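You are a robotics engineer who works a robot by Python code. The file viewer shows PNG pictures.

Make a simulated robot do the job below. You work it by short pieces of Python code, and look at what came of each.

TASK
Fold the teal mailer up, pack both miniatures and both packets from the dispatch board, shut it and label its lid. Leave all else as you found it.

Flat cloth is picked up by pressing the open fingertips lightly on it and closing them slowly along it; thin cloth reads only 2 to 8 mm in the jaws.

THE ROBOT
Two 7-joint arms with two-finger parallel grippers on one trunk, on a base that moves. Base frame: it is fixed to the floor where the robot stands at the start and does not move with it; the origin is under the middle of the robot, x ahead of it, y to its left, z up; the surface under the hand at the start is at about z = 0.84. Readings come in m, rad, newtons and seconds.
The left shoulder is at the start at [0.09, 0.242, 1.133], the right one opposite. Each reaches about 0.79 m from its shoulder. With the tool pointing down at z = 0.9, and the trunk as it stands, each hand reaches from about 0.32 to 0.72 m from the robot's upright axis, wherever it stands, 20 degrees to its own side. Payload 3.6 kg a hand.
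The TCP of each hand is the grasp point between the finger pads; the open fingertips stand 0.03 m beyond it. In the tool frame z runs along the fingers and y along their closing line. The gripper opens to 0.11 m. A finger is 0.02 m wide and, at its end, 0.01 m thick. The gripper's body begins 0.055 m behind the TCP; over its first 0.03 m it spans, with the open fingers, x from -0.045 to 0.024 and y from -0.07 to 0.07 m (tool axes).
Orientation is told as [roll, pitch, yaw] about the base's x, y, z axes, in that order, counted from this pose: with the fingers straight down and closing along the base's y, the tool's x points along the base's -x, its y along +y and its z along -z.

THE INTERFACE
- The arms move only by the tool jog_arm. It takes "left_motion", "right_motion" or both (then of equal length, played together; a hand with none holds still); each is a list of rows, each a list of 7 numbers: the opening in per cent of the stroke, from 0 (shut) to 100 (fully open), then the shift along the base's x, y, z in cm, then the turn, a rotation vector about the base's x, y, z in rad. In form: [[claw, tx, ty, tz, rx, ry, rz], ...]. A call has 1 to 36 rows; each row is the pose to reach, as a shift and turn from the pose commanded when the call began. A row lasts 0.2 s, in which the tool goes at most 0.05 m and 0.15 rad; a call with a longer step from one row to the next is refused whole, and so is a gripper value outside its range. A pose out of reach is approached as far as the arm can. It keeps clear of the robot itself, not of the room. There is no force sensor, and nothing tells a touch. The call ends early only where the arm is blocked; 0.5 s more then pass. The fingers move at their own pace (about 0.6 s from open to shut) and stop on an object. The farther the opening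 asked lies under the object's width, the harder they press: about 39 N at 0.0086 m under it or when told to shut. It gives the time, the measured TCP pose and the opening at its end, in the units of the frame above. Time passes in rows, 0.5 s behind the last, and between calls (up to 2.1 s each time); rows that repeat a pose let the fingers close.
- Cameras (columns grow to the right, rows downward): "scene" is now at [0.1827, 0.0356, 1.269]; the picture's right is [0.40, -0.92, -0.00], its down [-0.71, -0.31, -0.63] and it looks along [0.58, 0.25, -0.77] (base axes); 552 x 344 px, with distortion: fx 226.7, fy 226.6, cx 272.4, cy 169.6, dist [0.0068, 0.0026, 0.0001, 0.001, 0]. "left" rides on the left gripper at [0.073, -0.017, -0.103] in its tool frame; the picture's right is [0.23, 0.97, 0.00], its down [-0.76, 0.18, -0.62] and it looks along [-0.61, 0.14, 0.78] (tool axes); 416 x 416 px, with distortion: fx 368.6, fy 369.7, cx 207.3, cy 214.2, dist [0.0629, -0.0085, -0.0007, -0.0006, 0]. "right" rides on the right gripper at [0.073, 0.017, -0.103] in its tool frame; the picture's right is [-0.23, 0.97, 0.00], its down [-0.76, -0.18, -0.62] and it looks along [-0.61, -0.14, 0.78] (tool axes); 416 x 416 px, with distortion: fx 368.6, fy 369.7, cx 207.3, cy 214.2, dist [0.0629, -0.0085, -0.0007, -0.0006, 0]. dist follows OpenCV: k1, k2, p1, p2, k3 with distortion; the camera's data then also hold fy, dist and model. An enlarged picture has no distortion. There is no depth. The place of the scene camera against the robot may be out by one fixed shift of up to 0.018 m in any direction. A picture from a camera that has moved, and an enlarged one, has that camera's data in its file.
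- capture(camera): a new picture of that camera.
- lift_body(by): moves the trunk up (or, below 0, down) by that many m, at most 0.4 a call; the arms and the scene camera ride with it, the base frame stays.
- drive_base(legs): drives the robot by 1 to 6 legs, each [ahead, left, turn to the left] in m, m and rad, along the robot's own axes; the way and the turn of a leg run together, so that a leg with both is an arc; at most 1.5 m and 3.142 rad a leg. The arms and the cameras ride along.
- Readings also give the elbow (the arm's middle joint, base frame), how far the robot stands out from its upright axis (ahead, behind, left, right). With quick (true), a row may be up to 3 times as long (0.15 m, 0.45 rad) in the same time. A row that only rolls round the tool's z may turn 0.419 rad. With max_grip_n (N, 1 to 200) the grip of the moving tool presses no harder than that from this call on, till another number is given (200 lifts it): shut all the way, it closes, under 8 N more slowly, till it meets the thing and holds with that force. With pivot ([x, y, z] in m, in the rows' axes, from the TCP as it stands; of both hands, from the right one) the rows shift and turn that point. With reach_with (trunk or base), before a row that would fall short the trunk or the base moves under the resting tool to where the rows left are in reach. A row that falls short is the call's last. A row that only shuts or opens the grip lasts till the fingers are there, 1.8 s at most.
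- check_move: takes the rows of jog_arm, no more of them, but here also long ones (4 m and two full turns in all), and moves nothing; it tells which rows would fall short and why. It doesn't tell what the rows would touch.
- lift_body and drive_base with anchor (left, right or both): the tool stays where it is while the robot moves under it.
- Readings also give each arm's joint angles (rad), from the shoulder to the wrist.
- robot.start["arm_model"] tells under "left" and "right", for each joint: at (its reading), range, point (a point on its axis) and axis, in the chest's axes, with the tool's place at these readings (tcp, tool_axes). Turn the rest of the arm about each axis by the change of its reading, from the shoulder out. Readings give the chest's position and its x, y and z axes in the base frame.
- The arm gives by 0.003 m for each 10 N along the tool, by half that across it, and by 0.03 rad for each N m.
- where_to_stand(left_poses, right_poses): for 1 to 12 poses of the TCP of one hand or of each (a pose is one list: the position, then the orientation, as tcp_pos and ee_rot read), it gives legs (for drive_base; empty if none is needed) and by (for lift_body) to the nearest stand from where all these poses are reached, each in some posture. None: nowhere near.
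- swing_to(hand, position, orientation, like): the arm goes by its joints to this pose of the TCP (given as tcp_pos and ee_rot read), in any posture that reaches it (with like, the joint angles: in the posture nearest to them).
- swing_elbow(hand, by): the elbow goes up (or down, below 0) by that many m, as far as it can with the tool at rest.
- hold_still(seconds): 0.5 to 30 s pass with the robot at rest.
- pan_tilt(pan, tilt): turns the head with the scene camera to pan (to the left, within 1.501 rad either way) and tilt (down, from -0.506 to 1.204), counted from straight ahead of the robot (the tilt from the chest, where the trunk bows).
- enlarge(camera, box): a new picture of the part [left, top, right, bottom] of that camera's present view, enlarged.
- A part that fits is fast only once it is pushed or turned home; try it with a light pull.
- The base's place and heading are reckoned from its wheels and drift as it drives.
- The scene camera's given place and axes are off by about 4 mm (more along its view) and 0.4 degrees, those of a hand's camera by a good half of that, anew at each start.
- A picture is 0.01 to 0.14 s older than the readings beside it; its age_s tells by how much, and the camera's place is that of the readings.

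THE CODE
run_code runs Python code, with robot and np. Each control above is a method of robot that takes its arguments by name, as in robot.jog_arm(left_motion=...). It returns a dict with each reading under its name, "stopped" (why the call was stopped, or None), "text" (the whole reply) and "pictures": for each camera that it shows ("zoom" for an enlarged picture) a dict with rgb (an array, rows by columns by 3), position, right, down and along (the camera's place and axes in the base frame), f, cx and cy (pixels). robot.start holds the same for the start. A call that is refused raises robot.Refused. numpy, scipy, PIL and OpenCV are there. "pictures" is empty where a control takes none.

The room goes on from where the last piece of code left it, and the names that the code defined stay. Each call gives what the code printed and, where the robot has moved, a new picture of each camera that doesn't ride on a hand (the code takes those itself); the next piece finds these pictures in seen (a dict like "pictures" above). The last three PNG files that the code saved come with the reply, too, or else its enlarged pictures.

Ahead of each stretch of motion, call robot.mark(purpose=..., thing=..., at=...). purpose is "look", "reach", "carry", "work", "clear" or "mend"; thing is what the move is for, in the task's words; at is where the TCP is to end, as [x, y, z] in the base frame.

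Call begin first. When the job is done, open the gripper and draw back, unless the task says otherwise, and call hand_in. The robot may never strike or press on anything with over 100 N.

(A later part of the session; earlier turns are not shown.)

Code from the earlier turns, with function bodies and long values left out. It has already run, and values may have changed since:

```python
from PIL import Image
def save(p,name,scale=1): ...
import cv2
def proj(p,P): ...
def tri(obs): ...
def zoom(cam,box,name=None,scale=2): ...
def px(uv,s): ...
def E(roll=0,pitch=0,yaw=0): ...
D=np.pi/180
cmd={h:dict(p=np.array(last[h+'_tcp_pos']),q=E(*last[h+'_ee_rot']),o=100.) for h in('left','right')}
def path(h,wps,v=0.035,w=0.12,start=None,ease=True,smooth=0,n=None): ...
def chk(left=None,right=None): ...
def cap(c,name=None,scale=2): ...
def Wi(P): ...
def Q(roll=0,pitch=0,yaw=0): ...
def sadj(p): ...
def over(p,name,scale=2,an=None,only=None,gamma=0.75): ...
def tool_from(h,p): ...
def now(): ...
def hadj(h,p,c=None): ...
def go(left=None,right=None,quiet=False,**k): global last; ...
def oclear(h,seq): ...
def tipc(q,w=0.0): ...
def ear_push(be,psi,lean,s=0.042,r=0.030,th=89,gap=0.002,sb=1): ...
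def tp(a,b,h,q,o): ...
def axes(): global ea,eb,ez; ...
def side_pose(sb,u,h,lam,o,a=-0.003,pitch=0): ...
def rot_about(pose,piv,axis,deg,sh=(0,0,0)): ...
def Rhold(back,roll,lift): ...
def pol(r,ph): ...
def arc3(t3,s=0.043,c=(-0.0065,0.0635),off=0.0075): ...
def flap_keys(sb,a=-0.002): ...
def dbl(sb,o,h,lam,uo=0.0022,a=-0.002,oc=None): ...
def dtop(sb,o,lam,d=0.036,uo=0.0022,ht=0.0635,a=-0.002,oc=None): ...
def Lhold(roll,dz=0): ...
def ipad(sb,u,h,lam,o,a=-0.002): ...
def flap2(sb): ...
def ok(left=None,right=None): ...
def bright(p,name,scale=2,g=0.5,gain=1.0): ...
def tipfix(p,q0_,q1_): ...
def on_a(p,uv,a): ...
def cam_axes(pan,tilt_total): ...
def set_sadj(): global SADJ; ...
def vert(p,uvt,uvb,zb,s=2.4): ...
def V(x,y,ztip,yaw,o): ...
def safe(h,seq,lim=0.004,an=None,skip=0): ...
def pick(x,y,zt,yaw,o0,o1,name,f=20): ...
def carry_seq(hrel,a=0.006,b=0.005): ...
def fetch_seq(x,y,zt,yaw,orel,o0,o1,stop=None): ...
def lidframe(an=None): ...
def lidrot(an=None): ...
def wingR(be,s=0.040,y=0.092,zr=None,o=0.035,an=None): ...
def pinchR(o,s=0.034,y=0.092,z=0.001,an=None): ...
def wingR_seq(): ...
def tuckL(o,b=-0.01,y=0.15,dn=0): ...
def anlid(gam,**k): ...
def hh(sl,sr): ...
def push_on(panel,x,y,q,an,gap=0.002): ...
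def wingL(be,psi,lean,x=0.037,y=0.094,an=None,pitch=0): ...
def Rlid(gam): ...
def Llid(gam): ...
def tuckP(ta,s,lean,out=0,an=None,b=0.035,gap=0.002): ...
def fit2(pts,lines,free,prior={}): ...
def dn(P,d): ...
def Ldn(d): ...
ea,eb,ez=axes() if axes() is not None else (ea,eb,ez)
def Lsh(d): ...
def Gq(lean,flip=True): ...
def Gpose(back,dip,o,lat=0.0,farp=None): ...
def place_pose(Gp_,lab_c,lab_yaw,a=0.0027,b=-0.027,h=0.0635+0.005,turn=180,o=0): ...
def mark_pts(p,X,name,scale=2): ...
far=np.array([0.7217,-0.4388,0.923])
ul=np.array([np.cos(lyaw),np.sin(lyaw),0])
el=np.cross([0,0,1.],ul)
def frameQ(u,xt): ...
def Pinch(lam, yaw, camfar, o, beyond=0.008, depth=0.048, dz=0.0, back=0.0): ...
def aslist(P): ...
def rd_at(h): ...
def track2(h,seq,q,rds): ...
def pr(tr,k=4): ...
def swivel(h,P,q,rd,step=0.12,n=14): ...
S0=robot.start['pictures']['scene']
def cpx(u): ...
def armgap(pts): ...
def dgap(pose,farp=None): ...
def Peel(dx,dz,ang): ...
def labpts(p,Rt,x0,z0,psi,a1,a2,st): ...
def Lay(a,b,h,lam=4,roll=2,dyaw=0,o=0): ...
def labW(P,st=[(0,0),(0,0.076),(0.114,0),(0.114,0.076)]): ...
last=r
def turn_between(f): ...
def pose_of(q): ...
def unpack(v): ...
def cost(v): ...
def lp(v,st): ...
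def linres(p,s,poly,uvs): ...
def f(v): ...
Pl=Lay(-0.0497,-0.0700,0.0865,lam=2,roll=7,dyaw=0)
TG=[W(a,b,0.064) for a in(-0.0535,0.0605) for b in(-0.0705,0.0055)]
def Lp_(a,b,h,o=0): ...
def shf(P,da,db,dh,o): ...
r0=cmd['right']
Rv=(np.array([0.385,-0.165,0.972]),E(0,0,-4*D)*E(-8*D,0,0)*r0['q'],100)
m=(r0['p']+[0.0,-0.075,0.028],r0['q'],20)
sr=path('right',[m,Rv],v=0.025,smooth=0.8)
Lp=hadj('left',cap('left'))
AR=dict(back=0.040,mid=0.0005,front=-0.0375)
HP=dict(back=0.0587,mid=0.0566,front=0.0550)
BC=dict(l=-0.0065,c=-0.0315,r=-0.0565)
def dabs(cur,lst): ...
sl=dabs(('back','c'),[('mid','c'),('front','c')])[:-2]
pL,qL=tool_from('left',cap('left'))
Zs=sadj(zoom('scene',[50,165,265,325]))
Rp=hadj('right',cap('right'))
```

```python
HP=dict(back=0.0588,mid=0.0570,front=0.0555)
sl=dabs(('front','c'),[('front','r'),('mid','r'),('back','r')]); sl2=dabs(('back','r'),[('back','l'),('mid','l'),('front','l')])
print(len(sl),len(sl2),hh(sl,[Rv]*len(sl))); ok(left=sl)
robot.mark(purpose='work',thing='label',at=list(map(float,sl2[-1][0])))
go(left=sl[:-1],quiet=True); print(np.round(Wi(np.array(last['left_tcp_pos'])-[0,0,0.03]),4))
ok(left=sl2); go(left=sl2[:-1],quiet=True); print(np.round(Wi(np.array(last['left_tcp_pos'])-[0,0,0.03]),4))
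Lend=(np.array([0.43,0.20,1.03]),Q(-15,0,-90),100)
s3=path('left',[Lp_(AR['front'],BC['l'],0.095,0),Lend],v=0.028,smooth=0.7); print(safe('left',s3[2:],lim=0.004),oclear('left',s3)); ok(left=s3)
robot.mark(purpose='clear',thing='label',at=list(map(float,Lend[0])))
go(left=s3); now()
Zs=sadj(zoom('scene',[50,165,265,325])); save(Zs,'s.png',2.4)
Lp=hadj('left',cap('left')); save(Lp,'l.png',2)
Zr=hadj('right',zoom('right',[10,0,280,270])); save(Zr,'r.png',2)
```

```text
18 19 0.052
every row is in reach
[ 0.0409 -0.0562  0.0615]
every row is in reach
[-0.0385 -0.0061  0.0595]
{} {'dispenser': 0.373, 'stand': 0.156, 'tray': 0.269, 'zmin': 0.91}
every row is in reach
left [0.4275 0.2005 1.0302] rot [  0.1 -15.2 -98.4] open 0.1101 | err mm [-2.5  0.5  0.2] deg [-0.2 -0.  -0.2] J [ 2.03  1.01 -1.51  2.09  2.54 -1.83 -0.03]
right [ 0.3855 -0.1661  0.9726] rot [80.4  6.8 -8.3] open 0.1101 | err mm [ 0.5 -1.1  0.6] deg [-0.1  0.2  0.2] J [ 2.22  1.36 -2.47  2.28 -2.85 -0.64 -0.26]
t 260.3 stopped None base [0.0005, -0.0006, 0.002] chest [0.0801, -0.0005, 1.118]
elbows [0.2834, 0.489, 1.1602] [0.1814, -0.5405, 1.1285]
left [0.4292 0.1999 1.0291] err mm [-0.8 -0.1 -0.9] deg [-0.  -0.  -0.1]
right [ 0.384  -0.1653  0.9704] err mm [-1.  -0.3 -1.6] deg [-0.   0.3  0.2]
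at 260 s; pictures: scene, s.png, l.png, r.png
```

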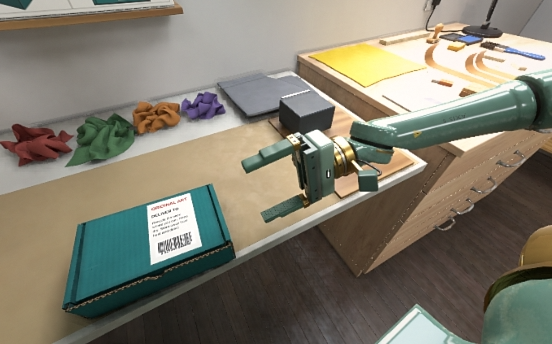

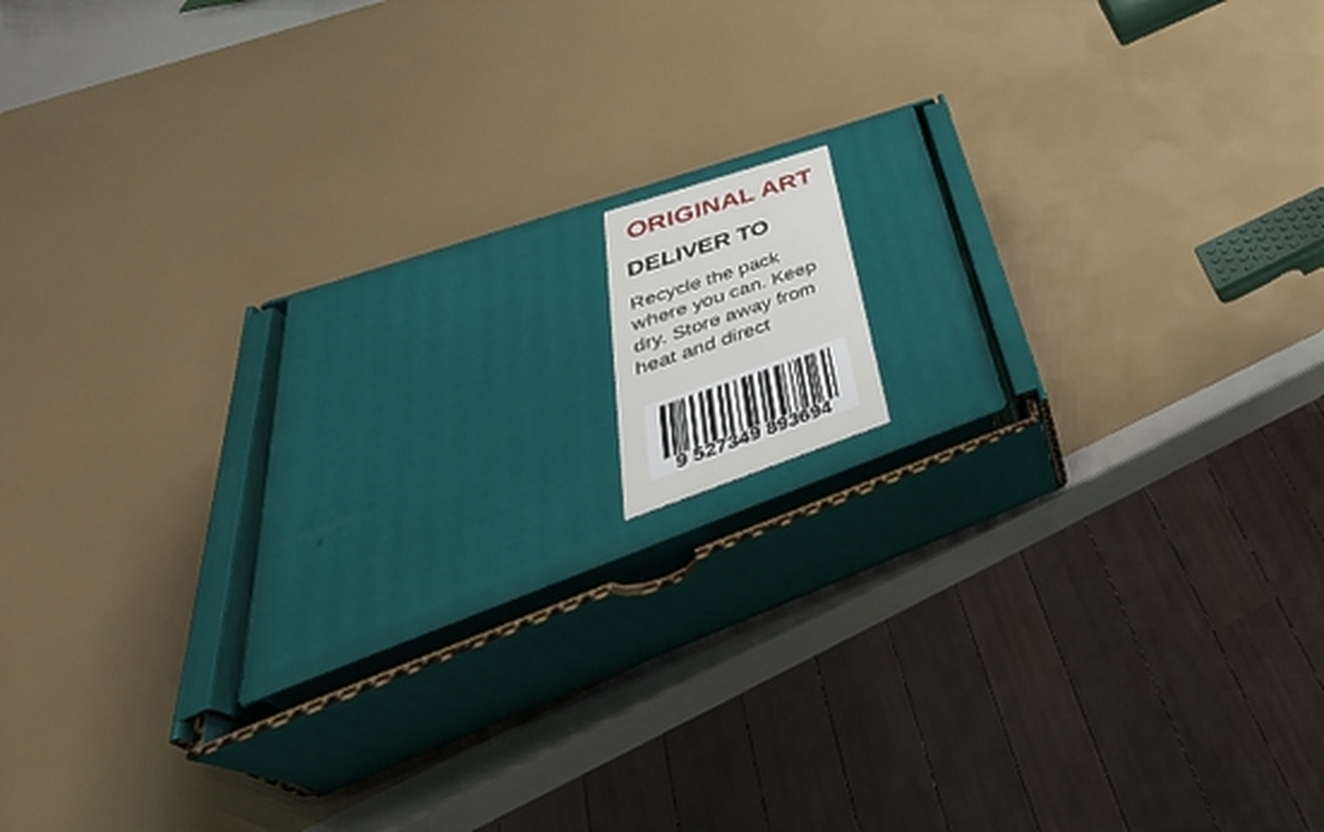

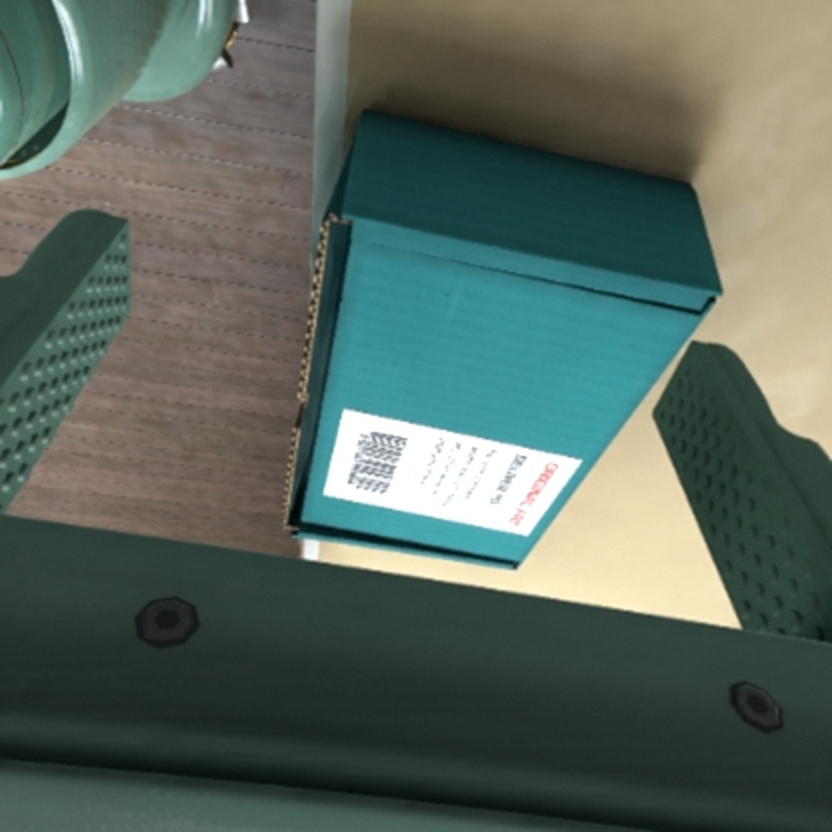

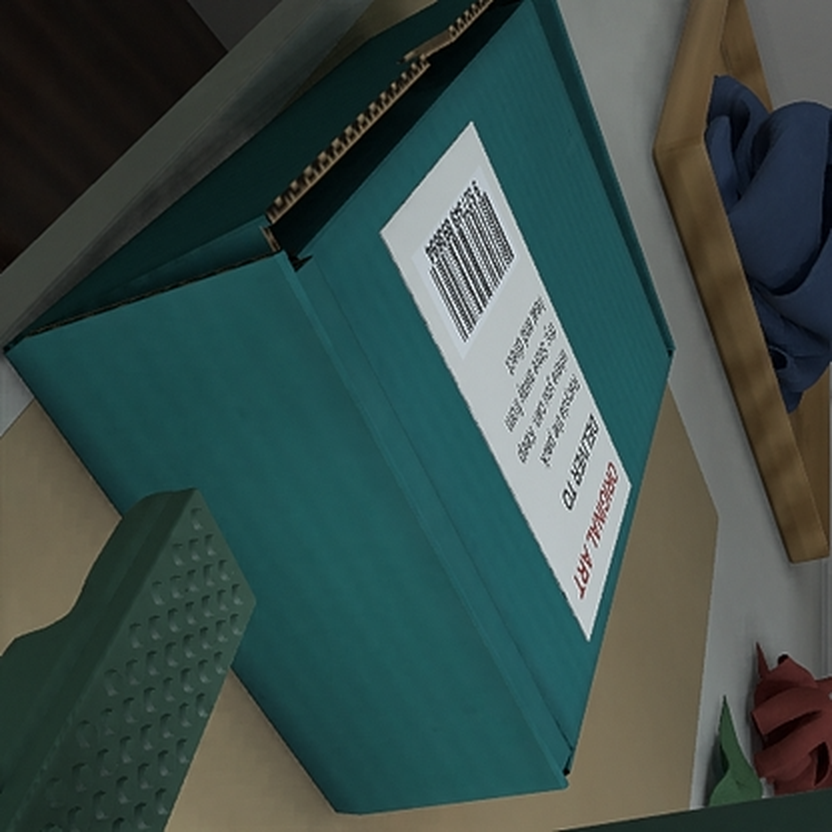

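```python
LQ=np.array([Wi(tri([(Zs,px(a_,2.4)),(Lp,px(b_,2))])[0]) for a_,b_ in(((604,211),(581,459)),((827,146),(529,536)),((890,421),(323,496)),((625,520),(343,408)))]); print('label corners a,b,h',np.round(LQ,4).tolist())
print('label centre',np.round(LQ.mean(0),4),'skew deg',round(np.arctan2(*(LQ[0]+LQ[1]-LQ[2]-LQ[3])[1::-1])/D,1))
for nm,a_,b_ in(('front wall top right',(1032,417),(268,214)),('side wall front top right',(1042,394),(283,251))):
    print(nm,np.round(Wi(tri([(Zs,px(a_,2.4)),(Zr,px(b_,2))])[0]),4))
ZD=sadj(zoom('scene',[255,70,365,160])); 
mark_pts(ZD,[far-0.0237*ul+0.049*el+[0,0,0.001],far-0.0237*ul-0.049*el+[0,0,0.001]],'d.png')
Snow=sadj(cap('scene'))
def topv(p,z=0.86):
    xs=np.linspace(1.02,0.62,400); ys=np.linspace(0.38,-0.32,700); X,Y=np.meshgrid(xs,ys,indexing='ij')
    uv=proj(p,np.c_[X.ravel(),Y.ravel(),np.full(X.size,z)]).astype(np.float32).reshape(400,700,2)
    im=cv2.remap(p['rgb'],uv[...,0],uv[...,1],cv2.INTER_CUBIC).copy()
    for k in range(0,700,50): im[:,k]=(im[:,k]*0.6).astype(np.uint8)
    for k in range(0,400,50): im[k]=(im[k]*0.6).astype(np.uint8)
    return im
robot.mark(purpose='look',thing='side table',at=list(map(float,cmd['left']['p'])))
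r=robot.pan_tilt(pan=0.62,tilt=0.75); last=r; set_sadj()
S1=cap('scene'); save(S1,'s1.png',2.4)
Image.fromarray(np.vstack([topv(sadj(S0)),topv(Snow)])).save('top.png')
```

```text
label corners a,b,h [[0.0603, 0.007, 0.0664], [0.0607, -0.0688, 0.066], [-0.0529, -0.0682, 0.0625], [-0.0525, 0.0082, 0.0619]]
label centre [ 0.0039 -0.0305  0.0642] skew deg -0.4
front wall top right [-0.0704 -0.1089  0.0609]
side wall front top right [-0.0652 -0.1137  0.0629]
at 262 s; pictures: scene, d.png, s1.png, top.png
```

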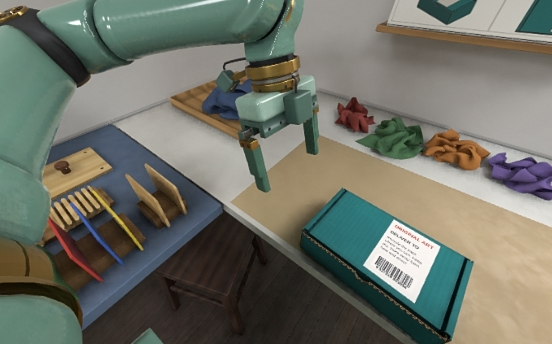

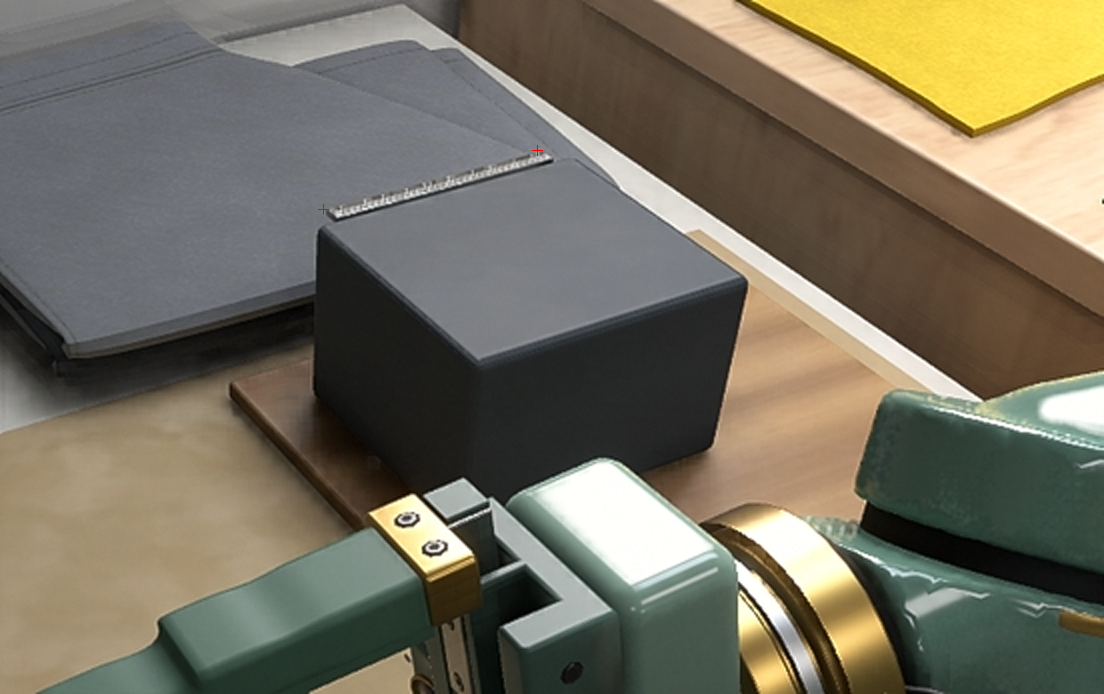

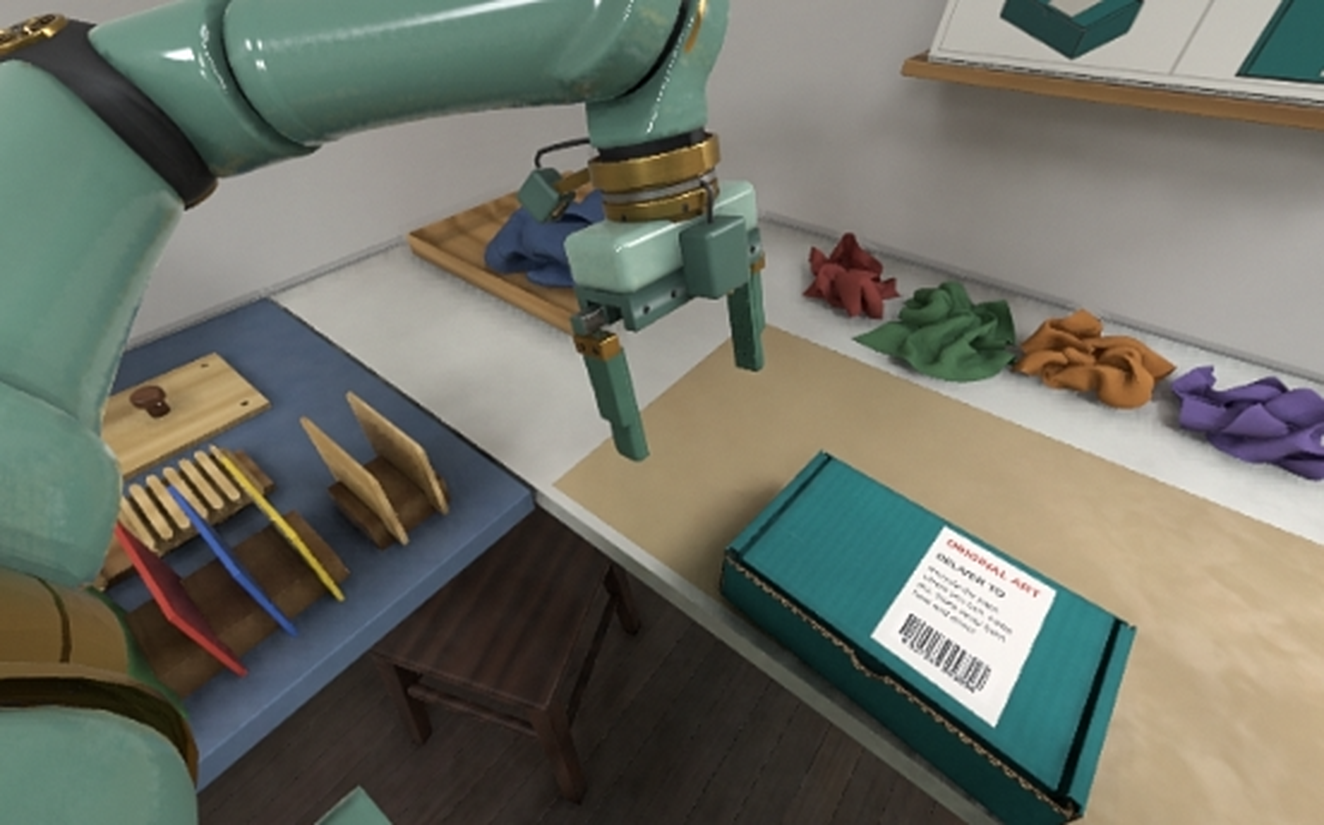

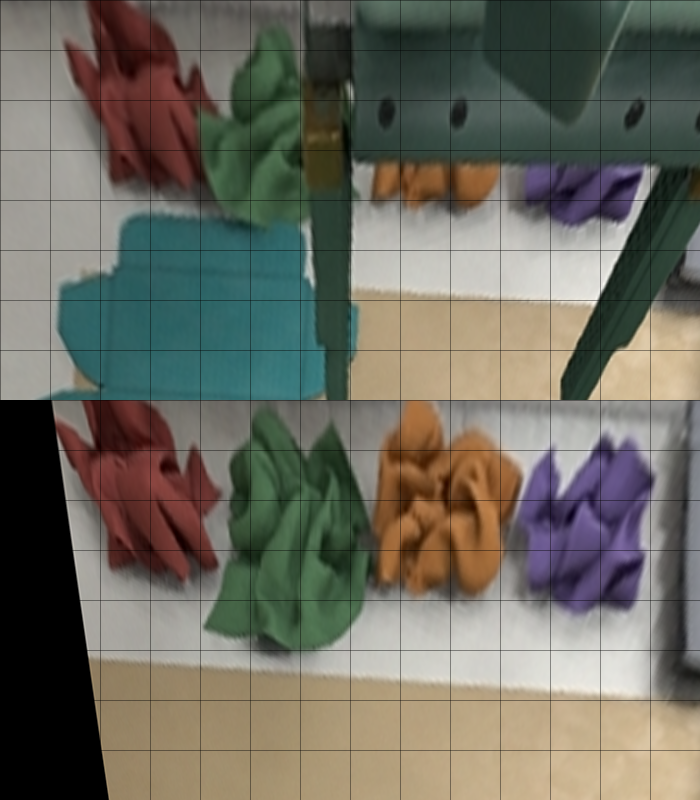

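```python
r0=cmd['right']
for dp,qq in(([0.03,-0.07,0.06],E(-15*D,0,0)),([0.04,-0.06,0.05],E(-20*D,0,0)),([0.03,-0.07,0.03],E(-10*D,0,0))):
    Re=(r0['p']+dp,qq*r0['q'],100); sr=path('right',[Re],v=0.025)
    if 'every row is in reach' in chk(right=sr)['text']: break
print(Re[0],oclear('right',sr),safe('right',sr,lim=0.01)); ok(right=sr)
robot.mark(purpose='clear',thing='teal mailer',at=list(map(float,Re[0])))
go(right=sr)
Zf=sadj(zoom('scene',[290,175,490,344])); save(Zf,'s.png',2.4)
Lp=hadj('left',cap('left')); save(Lp,'l.png',2)
```

```text
right hand would fall short: row 2, 3, 4, 5, 6 (row 2: joint 3, 5 at its end (1 is at the shoulder); short by 0.021 m and 0.052 rad; another posture of the arm reaches the last pose; with reach_with the robot looks for a place from which the rows are in reach)
right hand would fall short: row 1, 2, 3, 4, 5 (row 1: joint 3, 5 at its end (1 is at the shoulder); short by 0.004 m and 0.017 rad; another posture of the arm reaches the last pose; with reach_with the robot looks for a place from which the rows are in reach)
right hand would fall short: row 2, 3, 4, 5 (row 2: joint 3, 5 at its end (1 is at the shoulder); short by 0.022 m and 0.052 rad; another posture of the arm reaches the last pose; with reach_with the robot looks for a place from which the rows are in reach)
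[ 0.415 -0.235  1.002] {'dispenser': 0.152, 'stand': 0.501, 'tray': 0.616, 'zmin': 0.904} {}
right hand would fall short: row 2, 3, 4, 5 (row 2: joint 3, 5 at its end (1 is at the shoulder); short by 0.022 m and 0.052 rad; another posture of the arm reaches the last pose; with reach_with the robot looks for a place from which the rows are in reach)
Traceback (most recent call last):
  File "code203", line 5, in <module>
    print(Re[0],oclear('right',sr),safe('right',sr,lim=0.01)); ok(right=sr)
                                                               ~~^^^^^^^^^^
  File "code105", line 3, in ok
    r=chk(left=left,right=right); assert 'every row is in reach' in r['text']
                                         ^^^^^^^^^^^^^^^^^^^^^^^^^^^^^^^^^^^^
AssertionError
at 262 s; pictures: scene
```

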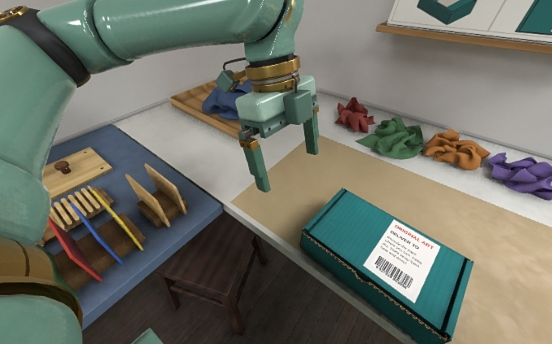

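```python
found=False
for dp,qq in(([0.06,-0.08,0.05],E(0,0,-25*D)*E(6*D,0,0)),([0.05,-0.07,0.06],E(0,0,-18*D)*E(10*D,0,0)),([0.02,-0.07,0.05],E(12*D,0,0))):
    Re=(r0['p']+dp,qq*r0['q'],100); sr=path('right',[Re],v=0.025)
    if 'every row is in reach' in chk(right=sr)['text']: found=True; break
print(found,Re[0],oclear('right',sr),safe('right',sr,lim=0.01))
if found:
    robot.mark(purpose='clear',thing='teal mailer',at=list(map(float,Re[0])))
    go(right=sr)
Zf=sadj(zoom('scene',[290,175,490,344])); save(Zf,'s.png',2.4)
Lp=hadj('left',cap('left')); save(Lp,'l.png',2)
```

```text
right hand would fall short: row 4, 5, 6 (row 4: joint 3, 5 at its end (1 is at the shoulder); short by 0.024 m and 0.087 rad; another posture of the arm reaches the last pose; with reach_with the robot looks for a place from which the rows are in reach)
every row is in reach
True [ 0.435 -0.235  1.032] {'dispenser': 0.162, 'stand': 0.502, 'tray': 0.617, 'zmin': 0.905} {}
left [0.4275 0.2002 1.0301] rot [ -0.1 -15.2 -98.3] open 0.1101 | err mm [-2.5  0.2  0.1] deg [-0.2  0.1 -0.1] J [ 2.03  1.01 -1.52  2.09  2.54 -1.83 -0.02]
right [ 0.4359 -0.2339  1.0331] rot [ 90.5   8.3 -24.9] open 0.1101 | err mm [0.9 1.1 1.1] deg [0.1 0.4 0.3] J [ 2.31  1.61 -2.38  2.24 -2.78 -0.61 -0.15]
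t 263.6 stopped None base [0.0005, -0.0006, 0.002] chest [0.08, -0.0006, 1.118]
elbows [0.2813, 0.4872, 1.1593] [0.1159, -0.5524, 1.0972]
at 264 s; pictures: scene, s.png, l.png
```

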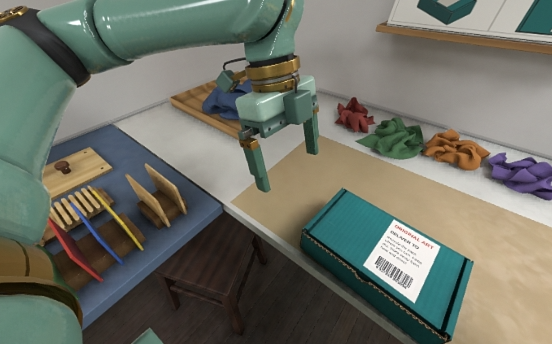

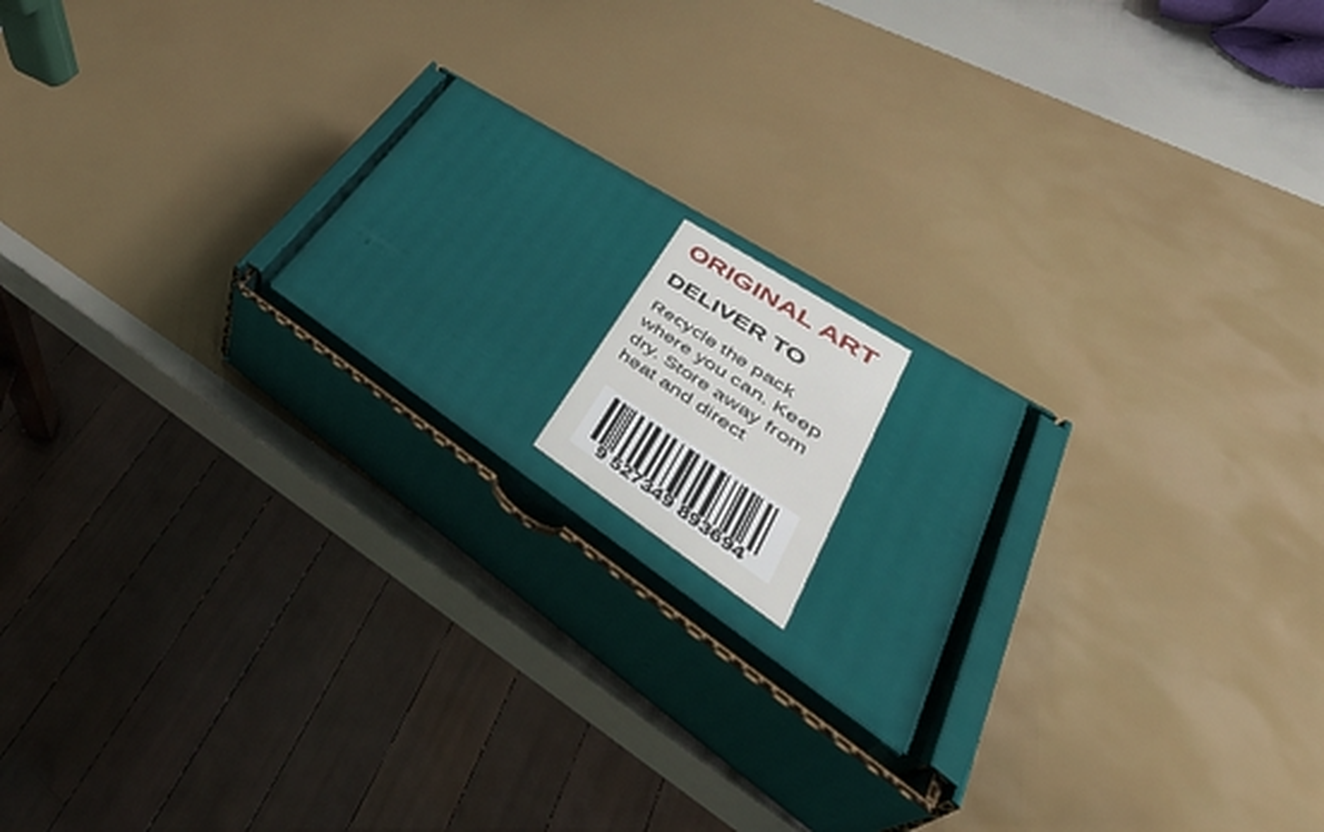

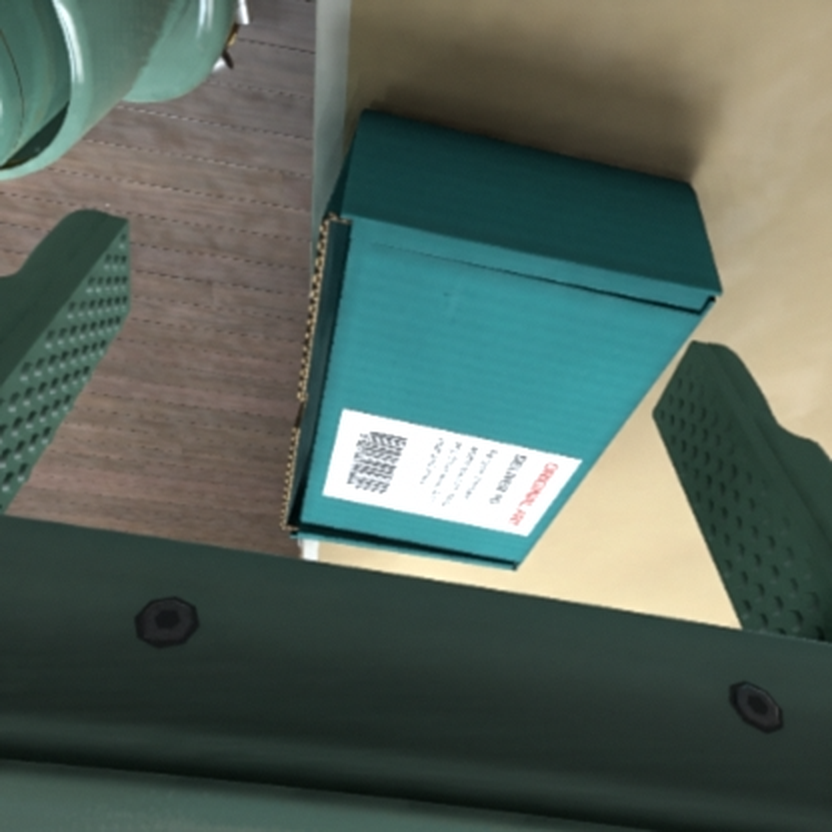

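Request:
hand_in()

```text
Handed in.
```

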